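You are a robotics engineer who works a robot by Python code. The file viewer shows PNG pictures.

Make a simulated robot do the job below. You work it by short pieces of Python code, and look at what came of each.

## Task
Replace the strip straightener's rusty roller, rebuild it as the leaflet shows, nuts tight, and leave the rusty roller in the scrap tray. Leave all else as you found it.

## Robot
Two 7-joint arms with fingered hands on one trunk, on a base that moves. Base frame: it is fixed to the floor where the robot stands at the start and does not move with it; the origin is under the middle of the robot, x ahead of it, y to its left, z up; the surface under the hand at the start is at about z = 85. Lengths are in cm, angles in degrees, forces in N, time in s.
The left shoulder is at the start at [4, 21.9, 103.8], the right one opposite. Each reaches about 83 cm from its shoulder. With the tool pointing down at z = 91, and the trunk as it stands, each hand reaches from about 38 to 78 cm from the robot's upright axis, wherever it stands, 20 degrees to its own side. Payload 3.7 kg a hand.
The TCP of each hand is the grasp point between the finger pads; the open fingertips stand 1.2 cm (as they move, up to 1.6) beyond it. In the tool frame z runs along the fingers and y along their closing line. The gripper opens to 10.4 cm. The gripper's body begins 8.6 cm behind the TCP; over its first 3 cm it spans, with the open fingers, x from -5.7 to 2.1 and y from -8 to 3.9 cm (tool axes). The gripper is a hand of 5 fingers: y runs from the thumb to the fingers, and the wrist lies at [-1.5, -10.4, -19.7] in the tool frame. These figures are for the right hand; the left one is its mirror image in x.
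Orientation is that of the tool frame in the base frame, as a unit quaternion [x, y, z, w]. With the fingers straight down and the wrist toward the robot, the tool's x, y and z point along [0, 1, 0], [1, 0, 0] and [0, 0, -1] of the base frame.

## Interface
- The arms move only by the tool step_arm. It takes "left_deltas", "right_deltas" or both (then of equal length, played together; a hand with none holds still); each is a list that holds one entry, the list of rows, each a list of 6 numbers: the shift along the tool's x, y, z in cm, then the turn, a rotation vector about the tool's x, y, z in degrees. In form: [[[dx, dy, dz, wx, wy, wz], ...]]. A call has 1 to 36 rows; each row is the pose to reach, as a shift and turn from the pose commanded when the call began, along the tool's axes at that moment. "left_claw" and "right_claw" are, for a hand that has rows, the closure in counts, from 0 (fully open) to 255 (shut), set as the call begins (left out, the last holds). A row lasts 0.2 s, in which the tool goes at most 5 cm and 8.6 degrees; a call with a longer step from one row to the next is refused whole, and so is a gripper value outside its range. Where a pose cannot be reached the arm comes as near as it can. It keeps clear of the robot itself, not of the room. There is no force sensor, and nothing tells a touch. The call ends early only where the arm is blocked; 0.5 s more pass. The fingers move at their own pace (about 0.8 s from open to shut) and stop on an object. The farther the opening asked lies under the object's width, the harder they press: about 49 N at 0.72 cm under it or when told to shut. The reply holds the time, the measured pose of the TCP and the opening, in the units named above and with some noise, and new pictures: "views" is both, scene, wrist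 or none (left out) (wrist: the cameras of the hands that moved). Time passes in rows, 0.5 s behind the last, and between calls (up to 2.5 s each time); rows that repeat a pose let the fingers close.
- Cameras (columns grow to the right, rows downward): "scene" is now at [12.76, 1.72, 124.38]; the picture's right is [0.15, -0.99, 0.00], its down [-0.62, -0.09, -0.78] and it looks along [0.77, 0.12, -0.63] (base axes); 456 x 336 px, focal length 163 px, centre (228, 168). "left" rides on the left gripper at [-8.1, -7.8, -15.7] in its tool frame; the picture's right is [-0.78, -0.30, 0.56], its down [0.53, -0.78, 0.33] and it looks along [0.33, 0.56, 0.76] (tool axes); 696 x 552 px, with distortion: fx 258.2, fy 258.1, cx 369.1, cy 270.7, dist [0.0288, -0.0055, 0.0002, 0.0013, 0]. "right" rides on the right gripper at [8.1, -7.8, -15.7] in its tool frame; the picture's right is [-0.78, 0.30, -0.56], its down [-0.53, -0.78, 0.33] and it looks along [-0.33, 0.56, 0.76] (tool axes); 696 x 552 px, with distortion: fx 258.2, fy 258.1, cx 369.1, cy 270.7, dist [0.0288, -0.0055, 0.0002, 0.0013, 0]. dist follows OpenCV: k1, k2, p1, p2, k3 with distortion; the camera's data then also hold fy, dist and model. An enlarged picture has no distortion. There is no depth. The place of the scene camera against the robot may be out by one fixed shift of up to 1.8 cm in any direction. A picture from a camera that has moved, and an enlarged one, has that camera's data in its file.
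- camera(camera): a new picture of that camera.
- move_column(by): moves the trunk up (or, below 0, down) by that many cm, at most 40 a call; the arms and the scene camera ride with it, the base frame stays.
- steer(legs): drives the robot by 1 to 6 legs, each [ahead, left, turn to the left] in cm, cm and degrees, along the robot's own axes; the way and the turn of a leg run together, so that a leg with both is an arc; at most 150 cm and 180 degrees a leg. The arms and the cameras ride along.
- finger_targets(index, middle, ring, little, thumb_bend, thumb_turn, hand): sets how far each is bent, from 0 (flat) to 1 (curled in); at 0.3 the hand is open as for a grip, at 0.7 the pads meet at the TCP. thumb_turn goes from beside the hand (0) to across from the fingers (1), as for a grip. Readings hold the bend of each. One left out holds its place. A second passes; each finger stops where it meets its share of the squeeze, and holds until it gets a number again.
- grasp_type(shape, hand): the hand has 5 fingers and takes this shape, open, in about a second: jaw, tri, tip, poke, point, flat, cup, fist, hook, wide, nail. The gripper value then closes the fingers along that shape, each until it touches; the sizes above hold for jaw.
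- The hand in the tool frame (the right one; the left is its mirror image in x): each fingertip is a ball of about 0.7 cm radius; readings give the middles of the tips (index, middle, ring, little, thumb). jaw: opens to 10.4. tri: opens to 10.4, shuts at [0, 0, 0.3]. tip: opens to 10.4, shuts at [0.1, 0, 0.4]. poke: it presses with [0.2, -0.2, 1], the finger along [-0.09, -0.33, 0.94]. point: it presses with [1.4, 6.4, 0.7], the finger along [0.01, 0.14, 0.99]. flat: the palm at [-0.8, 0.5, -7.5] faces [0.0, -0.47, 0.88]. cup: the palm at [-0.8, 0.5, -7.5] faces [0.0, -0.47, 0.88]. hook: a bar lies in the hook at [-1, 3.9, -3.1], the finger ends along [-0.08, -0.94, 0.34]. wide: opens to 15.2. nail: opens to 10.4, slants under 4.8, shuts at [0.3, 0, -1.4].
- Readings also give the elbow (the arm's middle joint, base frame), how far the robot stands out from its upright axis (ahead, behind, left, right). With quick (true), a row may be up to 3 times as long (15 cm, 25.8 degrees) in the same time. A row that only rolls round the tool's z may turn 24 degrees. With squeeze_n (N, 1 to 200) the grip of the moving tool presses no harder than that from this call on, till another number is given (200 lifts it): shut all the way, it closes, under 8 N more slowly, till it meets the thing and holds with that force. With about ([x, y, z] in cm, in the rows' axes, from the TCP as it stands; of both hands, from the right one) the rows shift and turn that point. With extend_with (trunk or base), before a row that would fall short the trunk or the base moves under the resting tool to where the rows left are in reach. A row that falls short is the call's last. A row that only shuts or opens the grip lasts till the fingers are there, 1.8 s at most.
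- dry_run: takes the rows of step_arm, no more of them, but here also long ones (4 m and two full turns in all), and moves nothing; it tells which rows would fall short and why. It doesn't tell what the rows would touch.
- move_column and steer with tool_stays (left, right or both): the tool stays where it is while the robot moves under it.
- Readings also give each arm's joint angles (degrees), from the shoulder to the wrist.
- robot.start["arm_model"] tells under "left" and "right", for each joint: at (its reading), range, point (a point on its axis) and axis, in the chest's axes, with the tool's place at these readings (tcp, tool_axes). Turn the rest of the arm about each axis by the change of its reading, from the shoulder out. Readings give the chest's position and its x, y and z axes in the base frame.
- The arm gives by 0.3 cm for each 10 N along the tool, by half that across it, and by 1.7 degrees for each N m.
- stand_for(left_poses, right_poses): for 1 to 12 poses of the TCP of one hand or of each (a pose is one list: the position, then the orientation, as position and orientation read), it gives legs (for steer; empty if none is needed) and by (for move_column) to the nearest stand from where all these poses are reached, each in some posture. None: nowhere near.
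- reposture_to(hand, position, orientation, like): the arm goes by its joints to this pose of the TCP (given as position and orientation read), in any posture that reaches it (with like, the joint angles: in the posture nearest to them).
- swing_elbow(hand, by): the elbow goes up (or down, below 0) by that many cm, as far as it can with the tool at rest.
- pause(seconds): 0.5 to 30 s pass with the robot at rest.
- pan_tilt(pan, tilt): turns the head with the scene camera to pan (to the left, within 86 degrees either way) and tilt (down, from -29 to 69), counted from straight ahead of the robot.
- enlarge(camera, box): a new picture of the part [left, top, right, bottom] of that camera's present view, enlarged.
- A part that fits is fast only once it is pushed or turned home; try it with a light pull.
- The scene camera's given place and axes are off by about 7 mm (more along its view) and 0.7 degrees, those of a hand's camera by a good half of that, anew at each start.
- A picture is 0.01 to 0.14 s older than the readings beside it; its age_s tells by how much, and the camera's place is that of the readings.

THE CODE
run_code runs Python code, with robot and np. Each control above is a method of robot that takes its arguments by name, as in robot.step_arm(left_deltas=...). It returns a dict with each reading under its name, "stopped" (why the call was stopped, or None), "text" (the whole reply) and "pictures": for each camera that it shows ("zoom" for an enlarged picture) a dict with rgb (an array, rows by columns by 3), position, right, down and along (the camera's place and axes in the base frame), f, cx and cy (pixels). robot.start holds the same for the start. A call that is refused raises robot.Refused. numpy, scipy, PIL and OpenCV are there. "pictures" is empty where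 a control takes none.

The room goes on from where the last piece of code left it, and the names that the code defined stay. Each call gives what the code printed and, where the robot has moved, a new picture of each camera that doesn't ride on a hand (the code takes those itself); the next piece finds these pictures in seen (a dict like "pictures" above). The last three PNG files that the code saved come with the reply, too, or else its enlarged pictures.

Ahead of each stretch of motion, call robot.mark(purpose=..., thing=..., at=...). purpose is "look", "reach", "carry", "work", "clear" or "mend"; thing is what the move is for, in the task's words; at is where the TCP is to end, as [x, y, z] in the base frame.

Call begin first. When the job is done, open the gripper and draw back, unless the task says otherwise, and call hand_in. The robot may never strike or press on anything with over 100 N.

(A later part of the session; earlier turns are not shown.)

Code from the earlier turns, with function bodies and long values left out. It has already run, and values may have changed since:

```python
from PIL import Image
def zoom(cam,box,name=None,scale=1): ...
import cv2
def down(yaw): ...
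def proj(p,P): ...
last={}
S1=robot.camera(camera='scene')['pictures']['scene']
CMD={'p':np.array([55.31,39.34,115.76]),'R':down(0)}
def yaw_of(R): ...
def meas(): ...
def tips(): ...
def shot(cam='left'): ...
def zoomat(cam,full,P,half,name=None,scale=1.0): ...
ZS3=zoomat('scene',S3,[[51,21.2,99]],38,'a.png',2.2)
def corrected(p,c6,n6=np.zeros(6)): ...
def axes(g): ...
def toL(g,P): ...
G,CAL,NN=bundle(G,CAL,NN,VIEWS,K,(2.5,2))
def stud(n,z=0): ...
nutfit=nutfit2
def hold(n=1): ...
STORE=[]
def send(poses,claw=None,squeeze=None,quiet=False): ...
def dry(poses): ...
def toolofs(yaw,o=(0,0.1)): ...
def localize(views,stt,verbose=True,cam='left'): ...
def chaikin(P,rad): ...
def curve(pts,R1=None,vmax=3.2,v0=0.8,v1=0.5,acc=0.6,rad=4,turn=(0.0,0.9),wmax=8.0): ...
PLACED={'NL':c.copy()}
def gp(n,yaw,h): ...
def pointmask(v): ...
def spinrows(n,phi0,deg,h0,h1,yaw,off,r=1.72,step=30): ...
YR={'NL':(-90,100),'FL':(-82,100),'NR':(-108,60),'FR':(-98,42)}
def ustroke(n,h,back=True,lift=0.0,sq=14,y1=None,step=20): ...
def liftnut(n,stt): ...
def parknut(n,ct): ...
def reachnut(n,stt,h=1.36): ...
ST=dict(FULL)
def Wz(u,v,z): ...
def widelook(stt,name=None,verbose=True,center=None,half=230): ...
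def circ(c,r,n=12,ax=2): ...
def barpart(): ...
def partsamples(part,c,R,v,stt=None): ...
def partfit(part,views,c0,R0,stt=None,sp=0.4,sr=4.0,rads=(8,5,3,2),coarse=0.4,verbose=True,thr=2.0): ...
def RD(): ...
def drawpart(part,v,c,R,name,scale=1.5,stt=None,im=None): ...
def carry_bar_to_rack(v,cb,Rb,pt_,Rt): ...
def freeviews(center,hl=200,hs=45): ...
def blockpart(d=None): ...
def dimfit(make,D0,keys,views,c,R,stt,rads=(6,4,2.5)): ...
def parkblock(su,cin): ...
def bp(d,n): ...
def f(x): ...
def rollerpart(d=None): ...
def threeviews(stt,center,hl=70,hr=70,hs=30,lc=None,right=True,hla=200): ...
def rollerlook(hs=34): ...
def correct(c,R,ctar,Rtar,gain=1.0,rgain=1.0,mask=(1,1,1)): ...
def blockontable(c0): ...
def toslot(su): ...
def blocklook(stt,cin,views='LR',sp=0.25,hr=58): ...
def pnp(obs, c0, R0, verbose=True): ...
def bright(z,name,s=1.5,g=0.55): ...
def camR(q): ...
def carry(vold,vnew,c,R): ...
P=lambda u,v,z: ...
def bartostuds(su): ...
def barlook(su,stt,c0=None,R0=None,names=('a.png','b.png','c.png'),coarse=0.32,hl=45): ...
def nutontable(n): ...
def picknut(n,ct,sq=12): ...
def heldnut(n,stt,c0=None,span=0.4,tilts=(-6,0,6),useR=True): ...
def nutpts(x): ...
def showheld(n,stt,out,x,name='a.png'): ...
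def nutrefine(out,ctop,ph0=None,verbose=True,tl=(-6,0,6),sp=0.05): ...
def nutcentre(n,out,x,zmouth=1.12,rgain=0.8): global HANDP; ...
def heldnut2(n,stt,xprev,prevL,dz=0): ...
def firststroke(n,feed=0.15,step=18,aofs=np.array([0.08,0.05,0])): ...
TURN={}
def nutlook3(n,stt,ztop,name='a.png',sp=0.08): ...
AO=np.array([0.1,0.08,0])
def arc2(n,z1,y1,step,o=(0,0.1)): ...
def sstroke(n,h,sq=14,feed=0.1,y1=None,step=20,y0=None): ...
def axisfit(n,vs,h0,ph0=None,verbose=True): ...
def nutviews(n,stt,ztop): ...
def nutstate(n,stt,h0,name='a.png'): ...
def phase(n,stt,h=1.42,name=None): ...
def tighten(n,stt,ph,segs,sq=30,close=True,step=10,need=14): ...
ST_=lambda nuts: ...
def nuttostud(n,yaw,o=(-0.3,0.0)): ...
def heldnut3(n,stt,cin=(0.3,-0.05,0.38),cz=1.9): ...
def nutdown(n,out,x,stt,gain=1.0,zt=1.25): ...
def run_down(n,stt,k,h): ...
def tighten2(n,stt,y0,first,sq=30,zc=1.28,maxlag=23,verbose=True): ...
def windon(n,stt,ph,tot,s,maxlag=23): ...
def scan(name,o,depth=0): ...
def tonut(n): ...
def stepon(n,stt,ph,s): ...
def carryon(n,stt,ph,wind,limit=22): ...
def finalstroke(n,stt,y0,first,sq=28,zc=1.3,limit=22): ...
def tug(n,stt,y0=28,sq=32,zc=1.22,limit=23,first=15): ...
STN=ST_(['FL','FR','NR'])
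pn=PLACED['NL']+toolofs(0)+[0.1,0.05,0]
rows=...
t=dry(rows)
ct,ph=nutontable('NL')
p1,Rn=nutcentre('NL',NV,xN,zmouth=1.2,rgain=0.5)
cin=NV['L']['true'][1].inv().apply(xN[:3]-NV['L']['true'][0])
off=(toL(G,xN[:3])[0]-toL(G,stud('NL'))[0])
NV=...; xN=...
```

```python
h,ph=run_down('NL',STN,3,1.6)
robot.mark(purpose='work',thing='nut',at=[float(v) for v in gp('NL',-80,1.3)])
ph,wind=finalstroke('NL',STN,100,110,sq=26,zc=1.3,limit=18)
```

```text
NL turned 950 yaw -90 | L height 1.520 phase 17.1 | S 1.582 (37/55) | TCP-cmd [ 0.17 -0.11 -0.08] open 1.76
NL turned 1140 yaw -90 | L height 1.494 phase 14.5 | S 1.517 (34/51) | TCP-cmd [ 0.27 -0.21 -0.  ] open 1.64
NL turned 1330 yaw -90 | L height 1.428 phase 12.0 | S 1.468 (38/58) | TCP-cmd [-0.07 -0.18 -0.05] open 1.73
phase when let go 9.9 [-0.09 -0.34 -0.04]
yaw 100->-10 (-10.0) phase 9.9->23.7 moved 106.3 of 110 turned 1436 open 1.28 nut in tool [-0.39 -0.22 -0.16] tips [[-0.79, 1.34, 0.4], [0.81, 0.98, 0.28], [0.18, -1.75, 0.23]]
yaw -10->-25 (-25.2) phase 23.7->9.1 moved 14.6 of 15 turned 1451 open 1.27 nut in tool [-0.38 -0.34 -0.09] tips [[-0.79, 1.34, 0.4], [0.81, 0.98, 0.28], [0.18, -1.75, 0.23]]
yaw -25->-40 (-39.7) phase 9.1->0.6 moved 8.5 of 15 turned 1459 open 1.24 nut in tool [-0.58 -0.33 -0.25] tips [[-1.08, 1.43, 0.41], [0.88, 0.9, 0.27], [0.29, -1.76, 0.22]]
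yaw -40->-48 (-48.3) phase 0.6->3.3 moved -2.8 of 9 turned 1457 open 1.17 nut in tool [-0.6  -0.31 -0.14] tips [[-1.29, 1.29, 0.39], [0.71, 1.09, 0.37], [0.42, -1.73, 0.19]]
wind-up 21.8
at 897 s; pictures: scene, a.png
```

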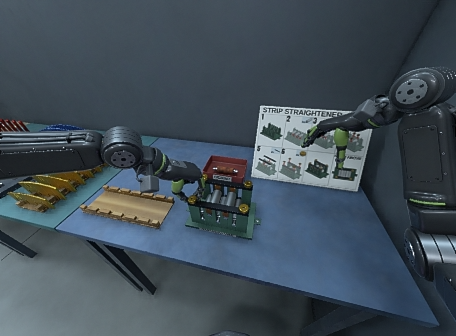

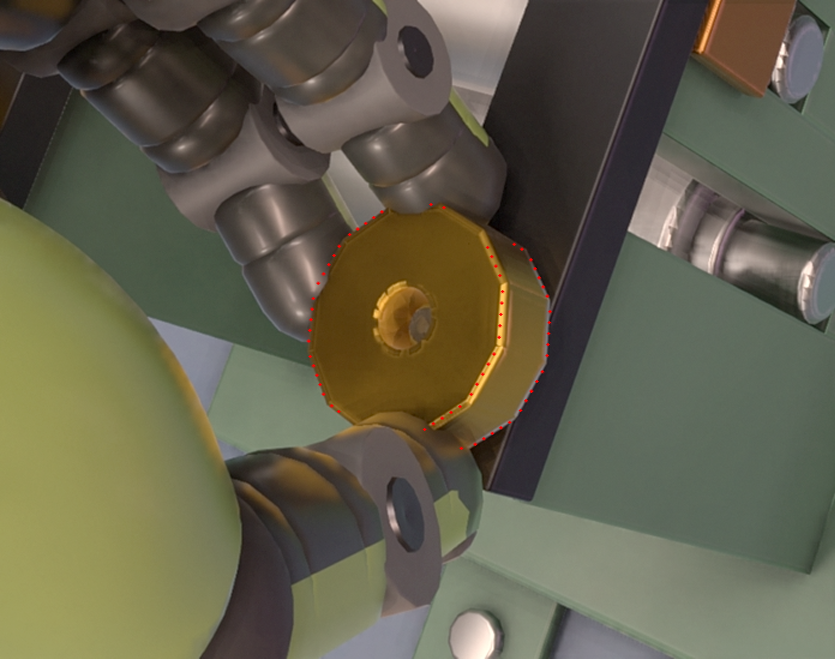

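```python
def tug(n,stt,y0=40,sq=28,zc=1.25,limit=22,first=14,ox0=-0.15,maxturn=200):
    send(hold(1)+arc2(n,G['zb']+zc,y0,20,o=(ox0,0.0)),claw=158,quiet=True)
    ph,yt,ct=phase(n,stt); print('phase when let go',round(ph,1),ct.round(2))
    send(hold(1),claw=255,squeeze=sq,quiet=True)
    return tugon(n,stt,ph,0,float(np.clip(ox0+0.7*(ct[0]-0.1),-0.5,0.3)),first,limit)
def tugon(n,stt,ph,wind,ox,s,limit):
    tot=0
    while True:
        y0=yaw_of(CMD['R']); y1=max(y0-s,YR[n][0]); d=y0-y1
        if d<4: break
        rows=[(np.r_[stud(n)[:2],CMD['p'][2]]+AO+toolofs(y0-d*t,(ox,0.0)),down(y0-d*t)) for t in ((0.5,1) if d>8 else (1,))]
        send(rows,quiet=True)
        p2,yt,ct=phase(n,stt,name='a.png'); mv=(ph-p2+3)%30-3; TURN[n]+=mv; tot+=mv; wind=max(0,wind+d-mv); T=tips()
        print(f"yaw {y0:.0f}->{y1:.0f} phase {ph:.1f}->{p2:.1f} moved {mv:.1f} of {d:.0f} wind {wind:.1f} turned {TURN[n]:.0f} open {last['left_opening']} ox {ox:.2f} nut in tool",ct.round(2),'tips',T[[0,1,4]].tolist()); ph=p2
        if wind>=limit or T[4][1]>-1.0 or T[0][1]<1.0 or T[4][0]-ct[0]>0.6: break
        ox=float(np.clip(ox+0.5*(ct[0]-0.05),-0.5,0.5)); s=float(np.clip(limit+1-wind,5,14))
    return ph,wind,ox
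robot.mark(purpose='work',thing='nut',at=[float(v) for v in gp('NL',0,1.25)])
ph,wind,ox=tug('NL',STN)
```

```text
phase when let go 12.4 [ 0.07 -0.   -0.21]
yaw 40->26 phase 12.4->6.6 moved 5.8 of 14 wind 8.2 turned 1462 open 1.58 ox -0.17 nut in tool [ 0.12  0.15 -0.19] tips [[-0.84, 1.45, 0.26], [0.93, 1.58, 0.32], [-0.31, -1.6, 0.28]]
yaw 26->12 phase 6.6->21.1 moved 15.5 of 14 wind 6.7 turned 1478 open 1.55 ox -0.14 nut in tool [ 0.21  0.04 -0.28] tips [[-0.84, 1.45, 0.26], [0.93, 1.58, 0.32], [0.07, -1.62, 0.29]]
yaw 12->-2 phase 21.1->7.4 moved 13.8 of 14 wind 7.0 turned 1492 open 1.54 ox -0.06 nut in tool [ 0.29  0.07 -0.35] tips [[-0.84, 1.45, 0.26], [0.93, 1.58, 0.32], [0.07, -1.62, 0.29]]
yaw -2->-16 phase 7.4->17.0 moved 20.3 of 14 wind 0.6 turned 1512 open 1.47 ox 0.06 nut in tool [ 0.07  0.07 -0.13] tips [[-1.06, 1.29, 0.24], [0.57, 1.68, 0.3], [0.08, -1.63, 0.27]]
yaw -16->-30 phase 17.0->14.8 moved 2.2 of 14 wind 12.4 turned 1514 open 1.49 ox 0.07 nut in tool [ 0.05  0.03 -0.31] tips [[-0.98, 1.49, 0.28], [0.62, 1.64, 0.27], [-0.4, -1.51, 0.31]]
yaw -30->-41 phase 14.8->14.7 moved 0.0 of 11 wind 23.0 turned 1514 open 1.54 ox 0.07 nut in tool [-0.2   0.04 -0.23] tips [[-0.91, 1.57, 0.39], [0.71, 1.52, 0.25], [-0.27, -1.55, 0.28]]
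at 908 s; pictures: scene, a.png
```

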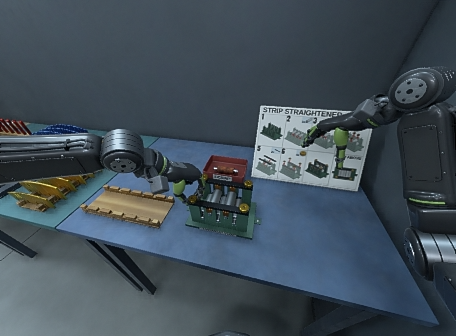

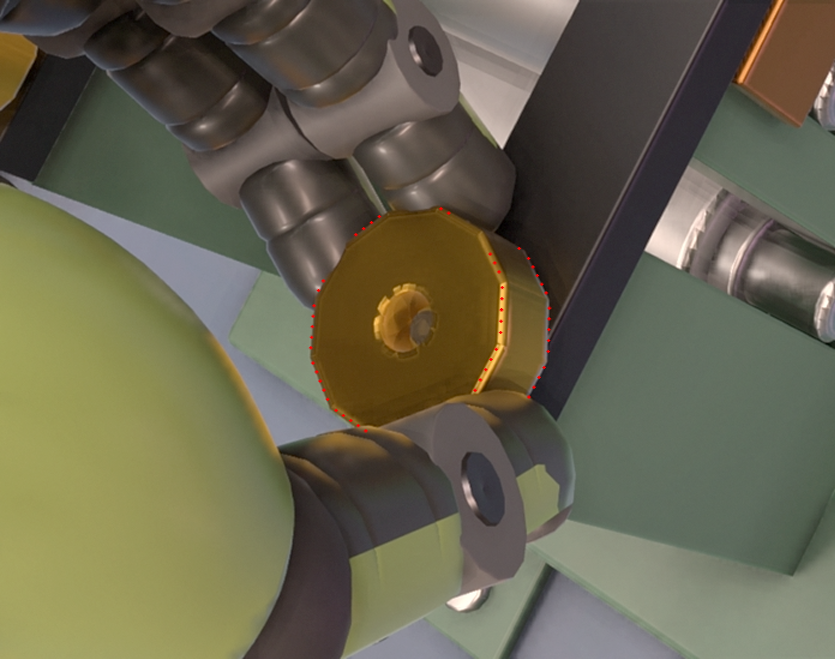

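```python
ph,wind,ox=tugon('NL',STN,ph,wind,-0.1,5,32)
```

```text
yaw -41->-46 phase 14.7->13.8 moved 0.9 of 5 wind 27.0 turned 1515 open 1.54 ox -0.10 nut in tool [-0.3   0.04 -0.39] tips [[-1.01, 1.58, 0.43], [0.71, 1.52, 0.25], [-0.27, -1.55, 0.28]]
yaw -46->-52 phase 13.8->8.5 moved 5.3 of 6 wind 27.7 turned 1520 open 1.54 ox -0.27 nut in tool [-0.19  0.01 -0.33] tips [[-1.01, 1.58, 0.43], [0.71, 1.52, 0.25], [-0.27, -1.55, 0.28]]
yaw -52->-57 phase 8.5->2.6 moved 5.9 of 5 wind 27.1 turned 1526 open 1.53 ox -0.39 nut in tool [-0.05  0.08 -0.15] tips [[-1.01, 1.58, 0.43], [0.71, 1.52, 0.25], [-0.17, -1.63, 0.31]]
yaw -57->-63 phase 2.6->28.3 moved 4.3 of 6 wind 28.7 turned 1531 open 1.54 ox -0.44 nut in tool [ 0.65  0.12 -0.27] tips [[-0.86, 0.82, -0.01], [0.28, 1.69, 0.24], [0.37, -1.54, 0.2]]
at 911 s; pictures: scene, a.png
```

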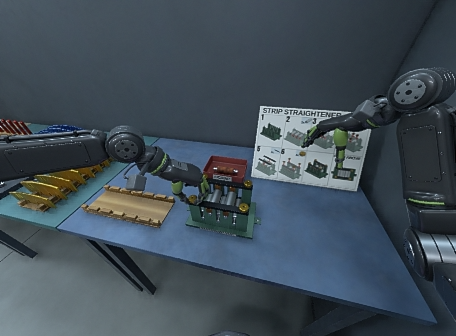

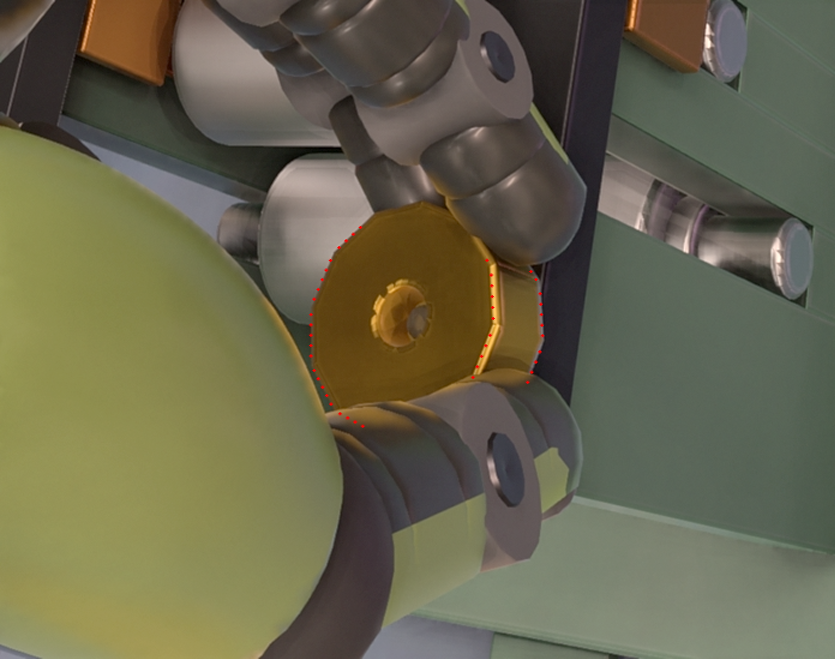

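```python
def whichnut(B):
    p=B['cmd'][0]; return min(('NL','FL','NR','FR'),key=lambda n:np.linalg.norm(stud(n)[:2]-p[:2]))
L_=[]
for i,s in enumerate(STORE):
    B=s[-1]
    if len(s)==2 and 1400<B['f']<1600:
        n=whichnut(B); p=B['cmd'][0]
        if np.linalg.norm(stud(n)[:2]-p[:2])<1 and p[2]<98: L_.append((i,n,round(yaw_of(B['cmd'][1])),round(p[2],2)))
print(L_)
def holecrop(B,n,h=1.42,sc=260,R=0.55):
    x,Pw=nutfit([B],stud(n,h),verbose=False); q=B['q']; o=q['position']; c=x[:3]
    # put the nut on its stud's axis along the sight line
    d=c-o; s0=stud(n); k=(s0[:2]-o[:2])@d[:2]/(d[:2]@d[:2]); c=o+k*d
    e1=np.r_[d[:2]/np.linalg.norm(d[:2]),0]; e2=np.cross([0,0,1],e1); g=np.arange(-R,R,1/sc)
    Pg=c+g[None,:,None]*(-e1)+g[:,None,None]*e2; uv=proj(q,Pg.reshape(-1,3)).reshape(len(g),len(g),2).astype(np.float32)
    im=cv2.remap(np.asarray(B['rgb']).astype(np.uint8),uv[...,0],uv[...,1],cv2.INTER_CUBIC)
    return im,np.linalg.norm(d[:2])/-d[2],x[3]%30,c[2]-G['zb']
sel=[t for t in L_ if t[2]<=-55]
ims=[]
for i,n,y,z in sel:
    im,tn,ph_,hh=holecrop(STORE[i][-1],n); im=(255*(im/255.)**0.6).astype(np.uint8); cv2.putText(im,f"{i} {n} {y} ph{ph_:.0f} t{tn:.3f}",(3,15),0,0.5,(0,255,255),1); cv2.drawMarker(im,(143,143),(0,255,255),0,6); ims.append(im)
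while len(ims)%5: ims.append(0*ims[0])
Image.fromarray(np.vstack([np.hstack(ims[k:k+5]) for k in range(0,len(ims),5)])).save('a.png')
```

```text
[(0, 'NL', 90, np.float64(97.42)), (1, 'NL', 90, np.float64(97.3)), (2, 'NL', 90, np.float64(97.7)), (4, 'NL', 100, np.float64(97.8)), (5, 'NL', 100, np.float64(97.86)), (6, 'NL', 100, np.float64(97.91)), (7, 'NL', 100, np.float64(97.96)), (11, 'NR', -85, np.float64(97.37)), (12, 'NR', -15, np.float64(97.41)), (14, 'NR', -108, np.float64(97.37)), (15, 'NR', 60, np.float64(97.39)), (16, 'NR', 60, np.float64(97.44)), (17, 'NR', 60, np.float64(97.48)), (18, 'NR', 60, np.float64(97.58)), (19, 'NR', 60, np.float64(97.88)), (21, 'FR', -98, np.float64(97.35)), (22, 'FR', 42, np.float64(97.36)), (23, 'FR', 62, np.float64(97.57)), (24, 'FR', 62, np.float64(97.87)), (26, 'FL', -88, np.float64(97.35)), (27, 'FL', 103, np.float64(97.56)), (28, 'FL', 103, np.float64(97.87)), (60, 'FL', -88, np.float64(97.72)), (61, 'FL', 28, np.float64(97.32)), (62, 'FL', -17, np.float64(97.32)), (63, 'FL', -62, np.float64(97.32)), (64, 'FL', -82, np.float64(97.32)), (65, 'FL', 30, np.float64(97.35)), (66, 'FL', 10, np.float64(97.35)), (67, 'FL', -10, np.float64(97.35)), (68, 'FL', -30, np.float64(97.35)), (69, 'FL', -50, np.float64(97.35)), (70, 'FL', 25, np.float64(97.17)), (71, 'FL', 5, np.float64(97.17)), (72, 'FL', -15, np.float64(97.17)), (73, 'FR', 62, np.float64(97.27)), (74, 'FR', -38, np.float64(97.27)), (75, 'FR', -60, np.float64(97.27)), (76, 'FR', -72, np.float64(97.27)), (77, 'FR', -84, np.float64(97.27)), (78, 'FR', -94, np.float64(97.27)), (79, 'FR', 35, np.float64(97.27)), (80, 'FR', 19, np.float64(97.27)), (81, 'FR', 11, np.float64(97.27)), (82, 'FR', 4, np.float64(97.27)), (83, 'FR', -3, np.float64(97.27)), (84, 'FR', -10, np.float64(97.27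)), (85, 'FR', 28, np.float64(97.19)), (86, 'FR', 10, np.float64(97.19)), (87, 'FR', 4, np.float64(97.19)), (88, 'FR', -2, np.float64(97.19)), (89, 'FR', -8, np.float64(97.19)), (90, 'NR', 60, np.float64(97.29)), (91, 'NR', -30, np.float64(97.29)), (92, 'NR', -51, np.float64(97.29)), (93, 'NR', -69, np.float64(97.29)), (94, 'NR', -88, np.float64(97.29)), (95, 'NR', -104, np.float64(97.29)), (96, 'NR', 50, np.float64(97.24)), (97, 'NR', 29, np.float64(97.24)), (98, 'NR', 18, np.float64(97.24)), (99, 'NR', 1, np.float64(97.24)), (100, 'NR', 28, np.float64(97.21)), (101, 'NR', 13, np.float64(97.21)), (102, 'NR', 4, np.float64(97.21)), (103, 'NR', -1, np.float64(97.21)), (104, 'NR', -6, np.float64(97.21)), (106, 'NL', 100, np.float64(97.29)), (107, 'NL', -10, np.float64(97.29)), (108, 'NL', -25, np.float64(97.29)), (109, 'NL', -40, np.float64(97.29)), (110, 'NL', -48, np.float64(97.29)), (111, 'NL', 40, np.float64(97.24)), (112, 'NL', 26, np.float64(97.24)), (113, 'NL', 12, np.float64(97.24)), (114, 'NL', -2, np.float64(97.24)), (115, 'NL', -16, np.float64(97.24)), (116, 'NL', -30, np.float64(97.24)), (117, 'NL', -41, np.float64(97.24)), (118, 'NL', -46, np.float64(97.24)), (119, 'NL', -52, np.float64(97.24)), (120, 'NL', -57, np.float64(97.24)), (121, 'NL', -63, np.float64(97.24))]
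at 911 s; pictures: a.png
```

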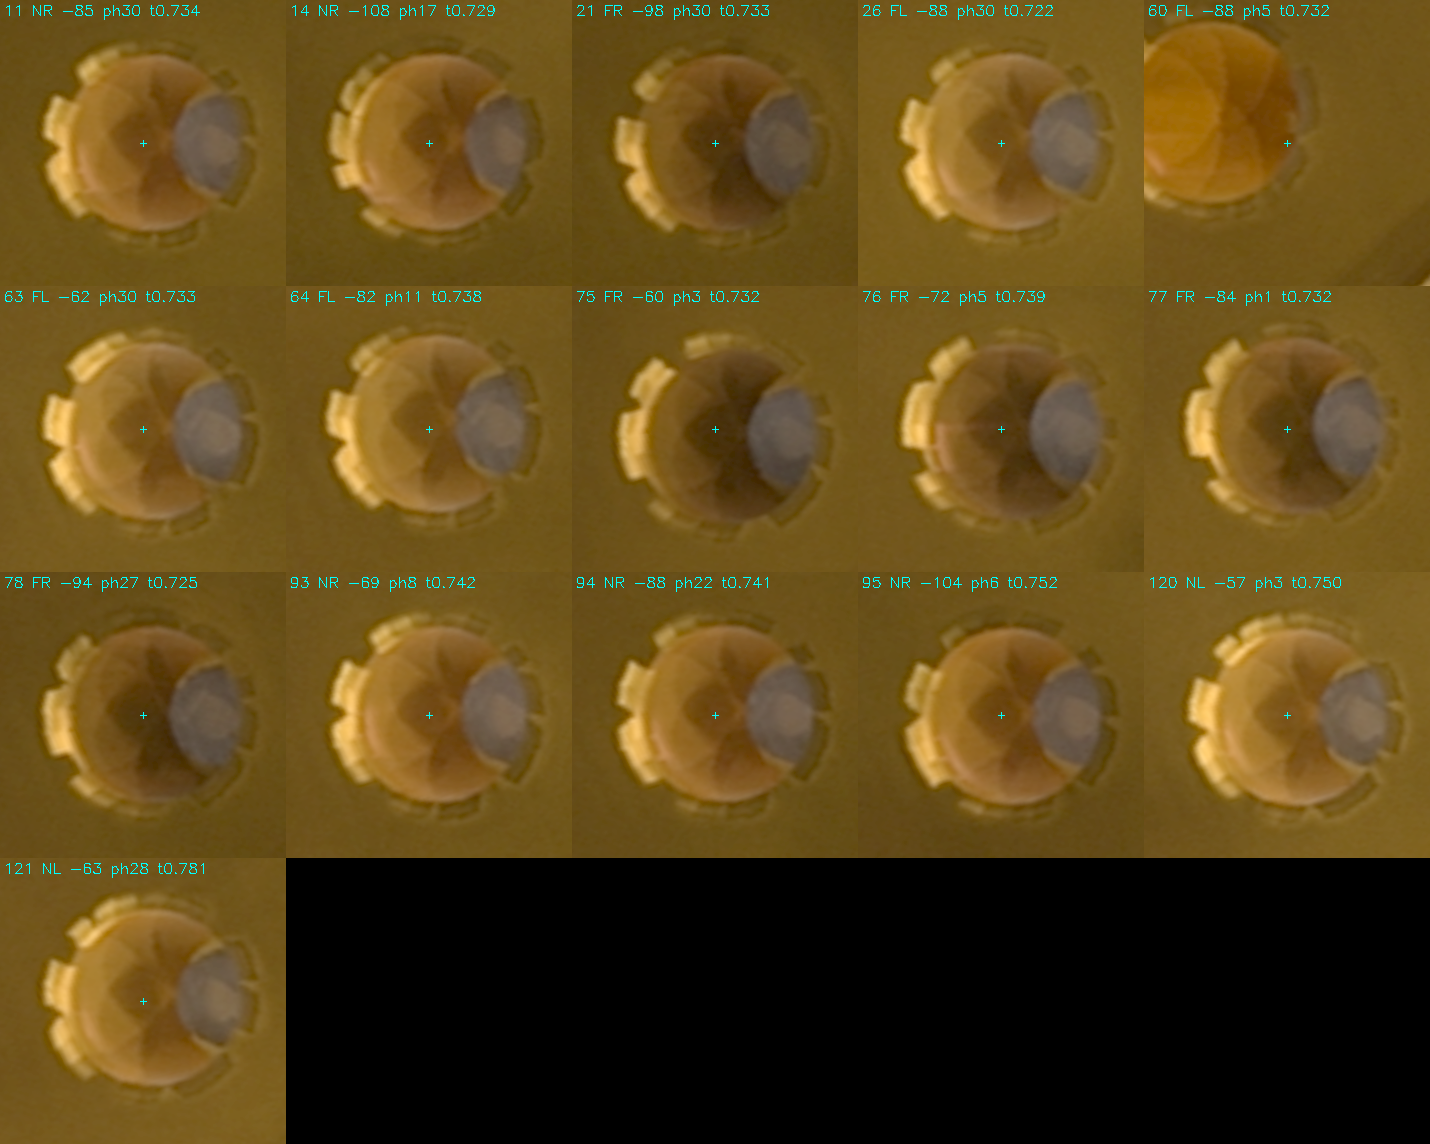

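```python
from scipy import ndimage as ndi
from scipy.optimize import brentq
def lens(B,n,show=False):
    im,tn,ph_,hh=holecrop(B,n); f=ndi.gaussian_filter(im.astype(float),(1.0,1.0,0)); 
    b=f[...,2]/(f[...,0]+4)          # blue over red: steel against brass
    core=b[133:153,192:222]; hi=np.percentile(core,60); lo=np.median(b[120:166,120:160]); m=b>0.5*(hi+lo)
    lab,k=ndi.label(m); m=ndi.binary_fill_holes(lab==lab[143,207]) if lab[143,207] else 0*m
    return im,tn,ph_,m.sum()/260**2,hi,lo,m
def lensarea(s,r1=0.325,r2=0.225):
    if s>=r1+r2: return 0
    if s<=r1-r2: return np.pi*r2*r2
    return r1*r1*np.arccos((s*s+r1*r1-r2*r2)/(2*s*r1))+r2*r2*np.arccos((s*s+r2*r2-r1*r1)/(2*s*r2))-0.5*np.sqrt((-s+r1+r2)*(s+r1-r2)*(s-r1+r2)*(s+r1+r2))
ims=[]; LR={}
for i,n,y,z in L_:
    if i in (11,12,14,15,21,22,26,27) or i>=61:
        try:
            im,tn,ph_,A_,hi,lo,m=lens(STORE[i][-1],n); s=brentq(lambda s:lensarea(s)-A_,0.101,0.549); LR[i]=s/tn
            print(i,n,y,'phase',round(ph_,1),'t',round(tn,3),'area',round(A_,4),'depth',round(s/tn,4),'contrast',round(hi,2),round(lo,2))
        except Exception as e: print(i,n,y,'fail'); continue
        if i in (11,12,14,15,21,22,26,27,63,64,67,69,70,72,78,84,89,95,100,104,111,115,117,120,121):
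            im=(255*(im/255.)**0.6).astype(np.uint8); cs,_=cv2.findContours(m.astype(np.uint8),cv2.RETR_EXTERNAL,cv2.CHAIN_APPROX_NONE); cv2.drawContours(im,cs,-1,(255,0,0),1); cv2.putText(im,f"{i} {n} {y} {s/tn:.3f}",(3,15),0,0.5,(0,255,255),1); ims.append(im)
while len(ims)%5: ims.append(0*ims[0])
Image.fromarray(np.vstack([np.hstack(ims[k:k+5]) for k in range(0,len(ims),5)])).save('a.png')
```

```text
11 NR -85 phase 29.5 t 0.734 area 0.0745 depth 0.4209 contrast 0.5 0.06
12 NR -15 fail
14 NR -108 phase 16.5 t 0.729 area 0.0657 depth 0.4521 contrast 0.43 0.04
15 NR 60 phase 4.6 t 0.742 area 0.0983 depth 0.3438 contrast 0.31 0.02
21 FR -98 phase 29.7 t 0.733 area 0.0802 depth 0.4038 contrast 0.42 0.04
22 FR 42 phase 19.2 t 0.733 area 0.0598 depth 0.4693 contrast 0.55 0.03
26 FL -88 phase 29.6 t 0.722 area 0.0775 depth 0.4181 contrast 0.51 0.06
27 FL 103 fail
61 FL 28 phase 21.4 t 0.729 area 0.0728 depth 0.4289 contrast 0.8 0.03
62 FL -17 phase 6.4 t 0.733 area 0.0868 depth 0.3829 contrast 0.38 0.04
63 FL -62 phase 29.5 t 0.733 area 0.0783 depth 0.4093 contrast 0.52 0.07
64 FL -82 phase 10.9 t 0.738 area 0.0807 depth 0.3993 contrast 0.47 0.06
65 FL 30 phase 10.5 t 0.727 area 0.0865 depth 0.3873 contrast 0.8 0.04
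66 FL 10 phase 8.9 t 0.725 area 0.0951 depth 0.3618 contrast 0.27 0.05
67 FL -10 phase 24.2 t 0.726 area 0.0867 depth 0.3869 contrast 0.37 0.04
68 FL -30 phase 14.8 t 0.706 area 0.0826 depth 0.4113 contrast 0.39 0.06
69 FL -50 phase 15.5 t 0.71 area 0.0796 depth 0.4187 contrast 0.5 0.07
70 FL 25 phase 15.9 t 0.74 area 0.0784 depth 0.4053 contrast 0.27 0.05
71 FL 5 phase 15.3 t 0.743 area 0.047 depth 0.5057 contrast 0.43 0.05
72 FL -15 phase 14.7 t 0.691 area 0.0886 depth 0.4004 contrast 0.38 0.06
73 FR 62 phase 28.4 t 0.723 area 0.0603 depth 0.4738 contrast 0.56 0.03
74 FR -38 phase 11.9 t 0.727 area 0.0809 depth 0.4047 contrast 0.49 0.04
75 FR -60 phase 2.5 t 0.732 area 0.077 depth 0.4144 contrast 0.59 0.03
76 FR -72 phase 4.7 t 0.739 area 0.0811 depth 0.3977 contrast 0.58 0.07
77 FR -84 phase 0.7 t 0.732 area 0.0802 depth 0.4043 contrast 0.54 0.06
78 FR -94 phase 26.9 t 0.725 area 0.0838 depth 0.3968 contrast 0.46 0.04
79 FR 35 phase 26.9 t 0.725 area 0.0747 depth 0.4255 contrast 0.81 0.03
80 FR 19 phase 22.8 t 0.737 area 0.0804 depth 0.4007 contrast 0.77 0.02
81 FR 11 phase 21.4 t 0.737 area 0.0737 depth 0.4219 contrast 0.32 0.03
82 FR 4 phase 19.7 t 0.745 area 0.0925 depth 0.36 contrast 0.21 0.03
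83 FR -3 fail
84 FR -10 phase 13.4 t 0.752 area 0.0619 depth 0.4507 contrast 0.19 0.05
85 FR 28 fail
86 FR 10 phase 14.6 t 0.732 area 0.0714 depth 0.4323 contrast 0.31 0.03
87 FR 4 phase 13.9 t 0.739 area 0.1073 depth 0.3179 contrast 0.22 0.03
88 FR -2 phase 6.1 t 0.734 area 0.049 depth 0.5049 contrast 0.39 0.04
89 FR -8 phase 2.9 t 0.736 area 0.0836 depth 0.3913 contrast 0.32 0.03
90 NR 60 phase 13.4 t 0.734 area 0.0868 depth 0.3829 contrast 0.41 0.03
91 NR -30 phase 15.4 t 0.735 area 0.0811 depth 0.3999 contrast 0.4 0.03
92 NR -51 phase 27.5 t 0.739 area 0.0778 depth 0.4081 contrast 0.43 0.05
93 NR -69 phase 8.0 t 0.742 area 0.0735 depth 0.4197 contrast 0.5 0.06
94 NR -88 phase 22.1 t 0.741 area 0.0775 depth 0.4077 contrast 0.51 0.05
95 NR -104 phase 6.3 t 0.752 area 0.0805 depth 0.3925 contrast 0.48 0.04
96 NR 50 phase 3.8 t 0.722 area 0.077 depth 0.4203 contrast 0.47 0.03
97 NR 29 phase 25.8 t 0.721 area 0.0686 depth 0.4477 contrast 0.79 0.04
98 NR 18 phase 8.7 t 0.702 area 0.0861 depth 0.4025 contrast 0.89 0.06
99 NR 1 fail
100 NR 28 phase 2.9 t 0.727 area 0.0775 depth 0.4158 contrast 0.8 0.03
101 NR 13 phase 2.4 t 0.711 area 0.0788 depth 0.4202 contrast 0.76 0.04
102 NR 4 phase 1.2 t 0.72 area 0.0353 depth 0.5656 contrast 0.46 0.04
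103 NR -1 fail
104 NR -6 phase 20.7 t 0.716 area 0.0794 depth 0.4158 contrast 0.34 0.03
106 NL 100 phase 9.9 t 0.718 area 0.0771 depth 0.4221 contrast 0.3 0.05
107 NL -10 phase 23.7 t 0.728 area 0.0858 depth 0.389 contrast 0.29 0.05
108 NL -25 phase 9.1 t 0.731 area 0.0862 depth 0.386 contrast 0.28 0.05
109 NL -40 phase 0.6 t 0.731 area 0.0813 depth 0.4012 contrast 0.42 0.06
110 NL -48 phase 3.3 t 0.729 area 0.0854 depth 0.3897 contrast 0.41 0.07
111 NL 40 phase 12.4 t 0.747 area 0.0635 depth 0.4484 contrast 0.51 0.04
112 NL 26 fail
113 NL 12 phase 21.1 t 0.755 area 0.0468 depth 0.4984 contrast 0.71 0.04
114 NL -2 phase 7.4 t 0.755 area 0.0453 depth 0.5043 contrast 0.4 0.06
115 NL -16 phase 17.0 t 0.75 area 0.1398 depth 0.2148 contrast 0.28 0.05
116 NL -30 phase 14.8 t 0.747 area 0.0833 depth 0.3865 contrast 0.35 0.05
117 NL -41 phase 14.7 t 0.735 area 0.0861 depth 0.3845 contrast 0.42 0.06
118 NL -46 phase 13.8 t 0.743 area 0.0851 depth 0.3834 contrast 0.39 0.05
119 NL -52 phase 8.5 t 0.744 area 0.0843 depth 0.3849 contrast 0.4 0.06
120 NL -57 phase 2.6 t 0.75 area 0.078 depth 0.4013 contrast 0.46 0.07
121 NL -63 phase 28.3 t 0.781 area 0.0697 depth 0.4098 contrast 0.44 0.06
at 911 s; pictures: a.png
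```

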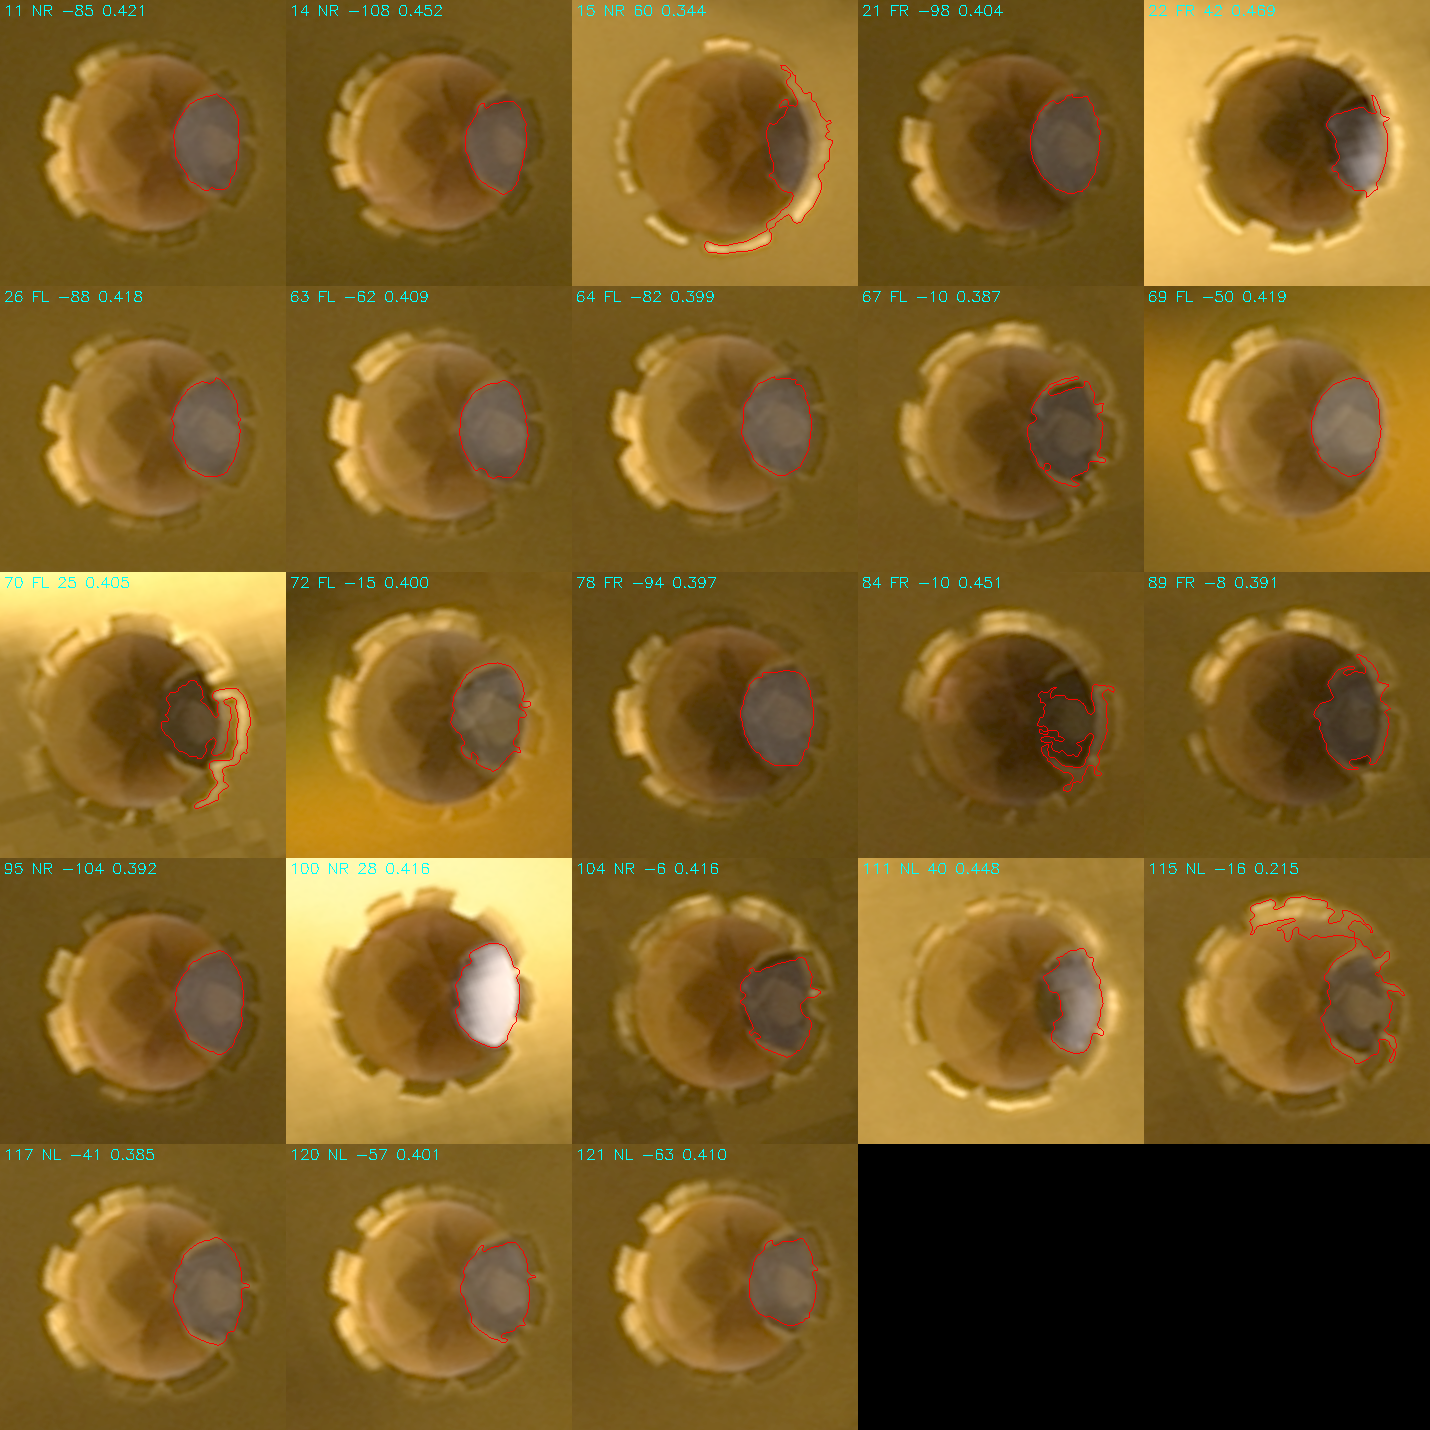

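```python
robot.mark(purpose='clear',thing='nut',at=[48.0,31.0,108.0])
p0=CMD['p'].copy(); Rn=CMD['R']
send(hold(1),claw=150,quiet=True); print(tips()[[0,1,4]].tolist())
rows=curve([p0+[0,0,7],np.array([48.0,31.0,108.0])],down(-25),rad=[3],vmax=2.6,v0=0.6,v1=0.5,acc=0.55,turn=(0.2,0.95)); print(dry(rows),len(rows))
send(rows[:4],quiet=True); send(rows[4:],claw=0)
Sf=shot('scene'); z=zoomat('scene',Sf,[Wz(0,0,93)],38); bright(z,'a.png',2.3,0.75)
Lf=shot(); bright(Lf,'b.png',1.5,0.8)
z=zoom('scene',[255,100,367,194]); bright(z,'c.png',2.4,0.9)
```

```text
[[-0.77, 3.07, 0.49], [0.73, 2.89, 0.45], [0.04, -2.85, 0.27]]
every row is in reach 10
t=916.0 cmd [ 48.  31. 108.] yaw -25.0 | meas-cmd [-0.19  0.19  0.07] [ 0.    0.   -0.07] | open 9.49 | q [138, 77, -113, 124, 98, -70, 23] chest z 113.62
at 918 s; pictures: scene, a.png, b.png, c.png
```

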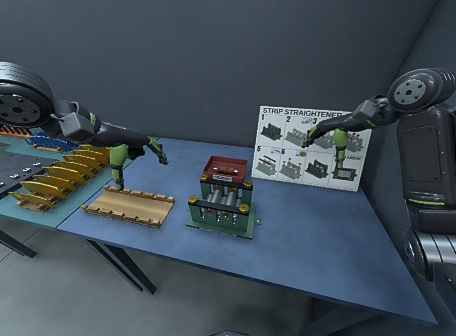

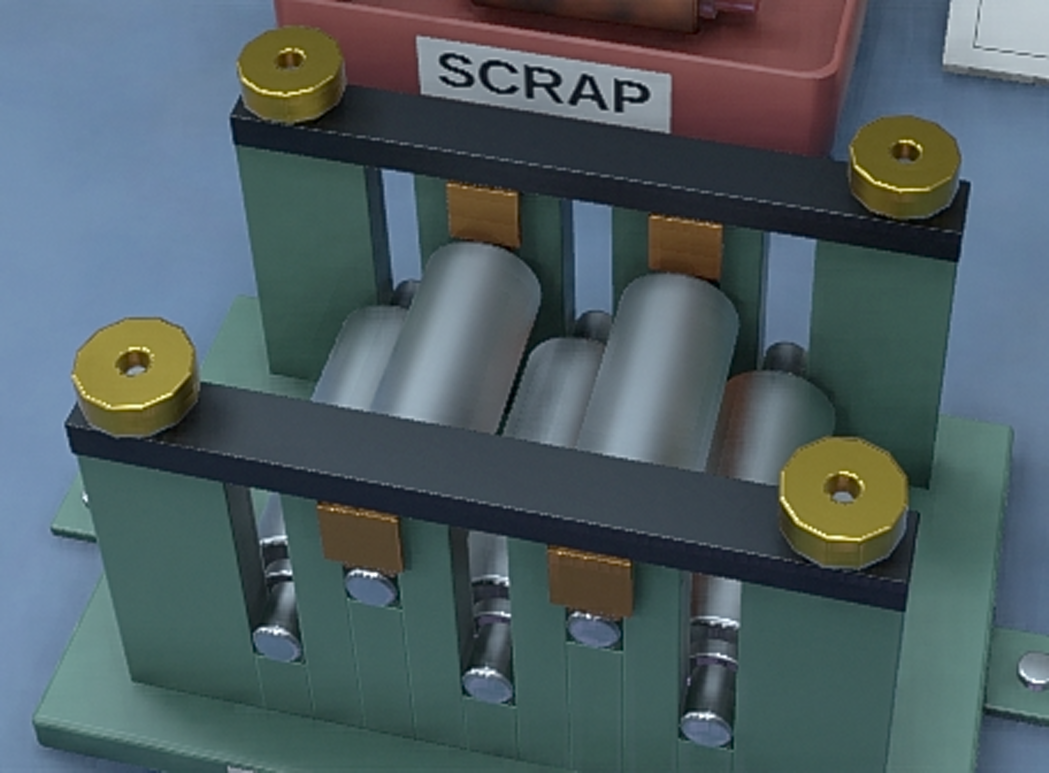

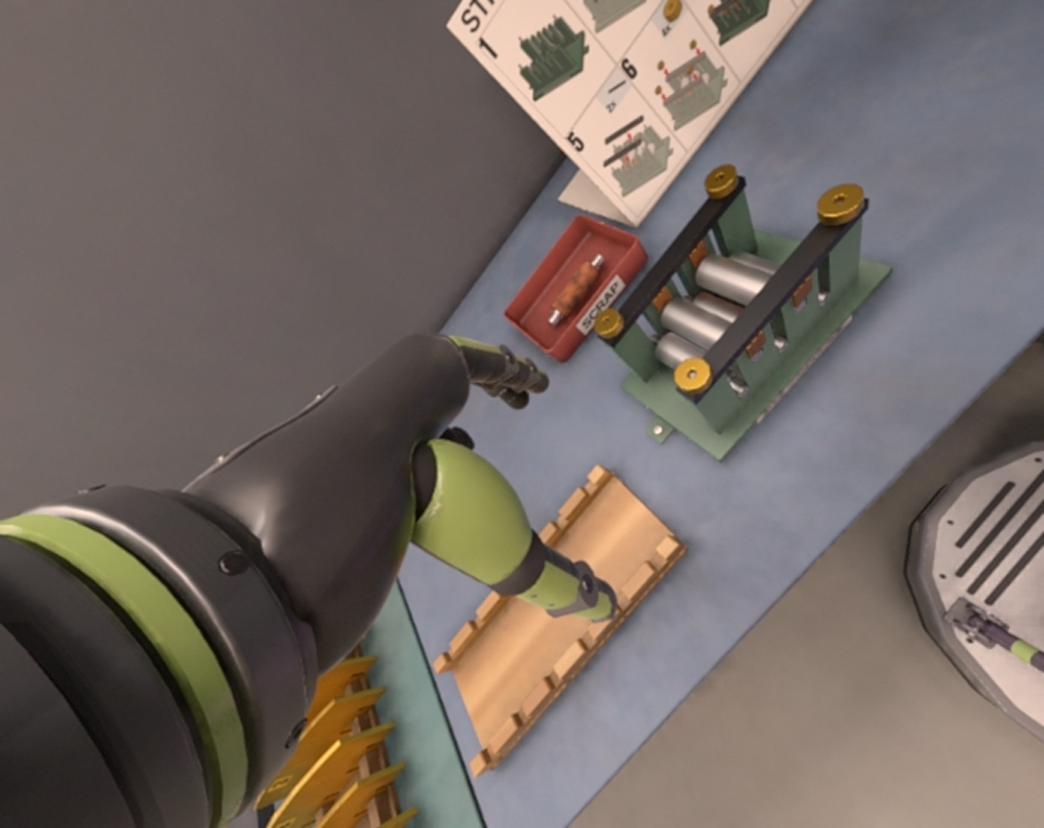

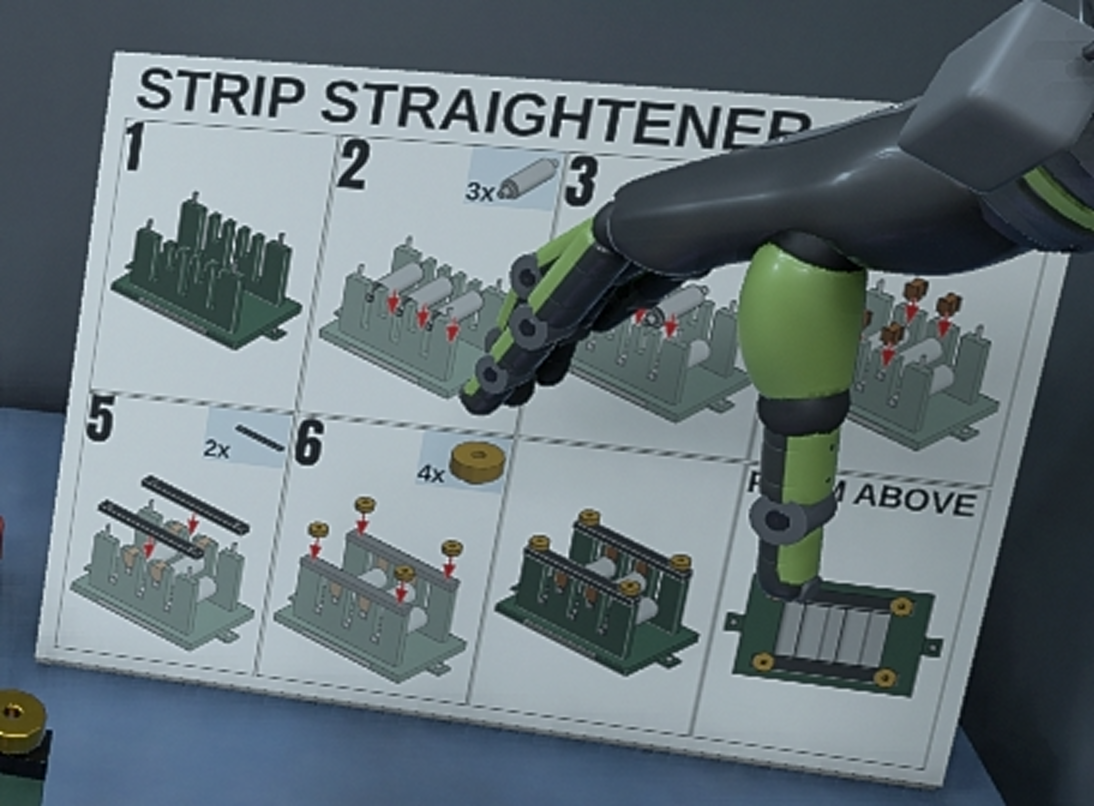

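```python
Sf=shot('scene')
def warp_to(old,new):
    # resample the new enlarged picture into the old one's view (same camera place to a few mm; table plane as reference)
    H,Wd=old['rgb'].shape[:2]; uu,vv=np.meshgrid(np.arange(Wd),np.arange(H)); d=((uu-old['cx'])/old['f'])[...,None]*np.array(old['right'])+((vv-old['cy'])/old['f'])[...,None]*np.array(old['down'])+np.array(old['along'])
    o=np.array(old['position']); P=o+d*((90-o[2])/d[...,2:]); uv=proj(new,P.reshape(-1,3)).reshape(H,Wd,2).astype(np.float32)
    return cv2.remap(np.asarray(new['rgb']).astype(np.uint8),uv[...,0],uv[...,1],cv2.INTER_CUBIC)
a=np.asarray(S1['rgb']).astype(np.uint8)[90:260,60:380]; b=np.asarray(Sf['rgb']).astype(np.uint8)[90:260,60:380]
Image.fromarray(cv2.resize(np.vstack([a,b]),None,fx=3.2,fy=3.2,interpolation=cv2.INTER_CUBIC)).save('a.png')
Rf=shot('right'); RA=zoomat('right',Rf,[Wz(2,0,92)],140); bright(RA,'b.png',1.5,0.75)
old=ZS3; new=zoomat('scene',Sf,[Wz(0,0,92)],52)
Image.fromarray(cv2.resize(np.hstack([np.asarray(old['rgb']).astype(np.uint8),warp_to(old,new)]),None,fx=1.6,fy=1.6,interpolation=cv2.INTER_CUBIC)).save('c.png')
SA=zoomat('scene',Sf,[Wz(0,0,93)],45); localize([SA],ST,False,'scene')
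for n in ('NL','FL','NR','FR'):
    SB=zoomat('scene',Sf,[stud(n,1)],12); SB['q']=corrected(SB,CAL['scene'],SA['n6']); SB['true']=meas(); print(n,np.round(axisfit(n,[SB],1.40),3))
print(last['left_opening'],last['right_opening'],last['left_position'],last['right_position'])
```

```text
NL [ 1.384 27.227 52.    81.   ]
FL [ 1.394 17.089 53.    81.   ]
NR [ 1.48  28.856 51.    77.   ]
FR [ 1.455  1.272 57.    81.   ]
9.49 10.39 [47.81, 31.19, 108.07] [63.81, -14.44, 106.95]
at 930 s; pictures: a.png, b.png, c.png
```

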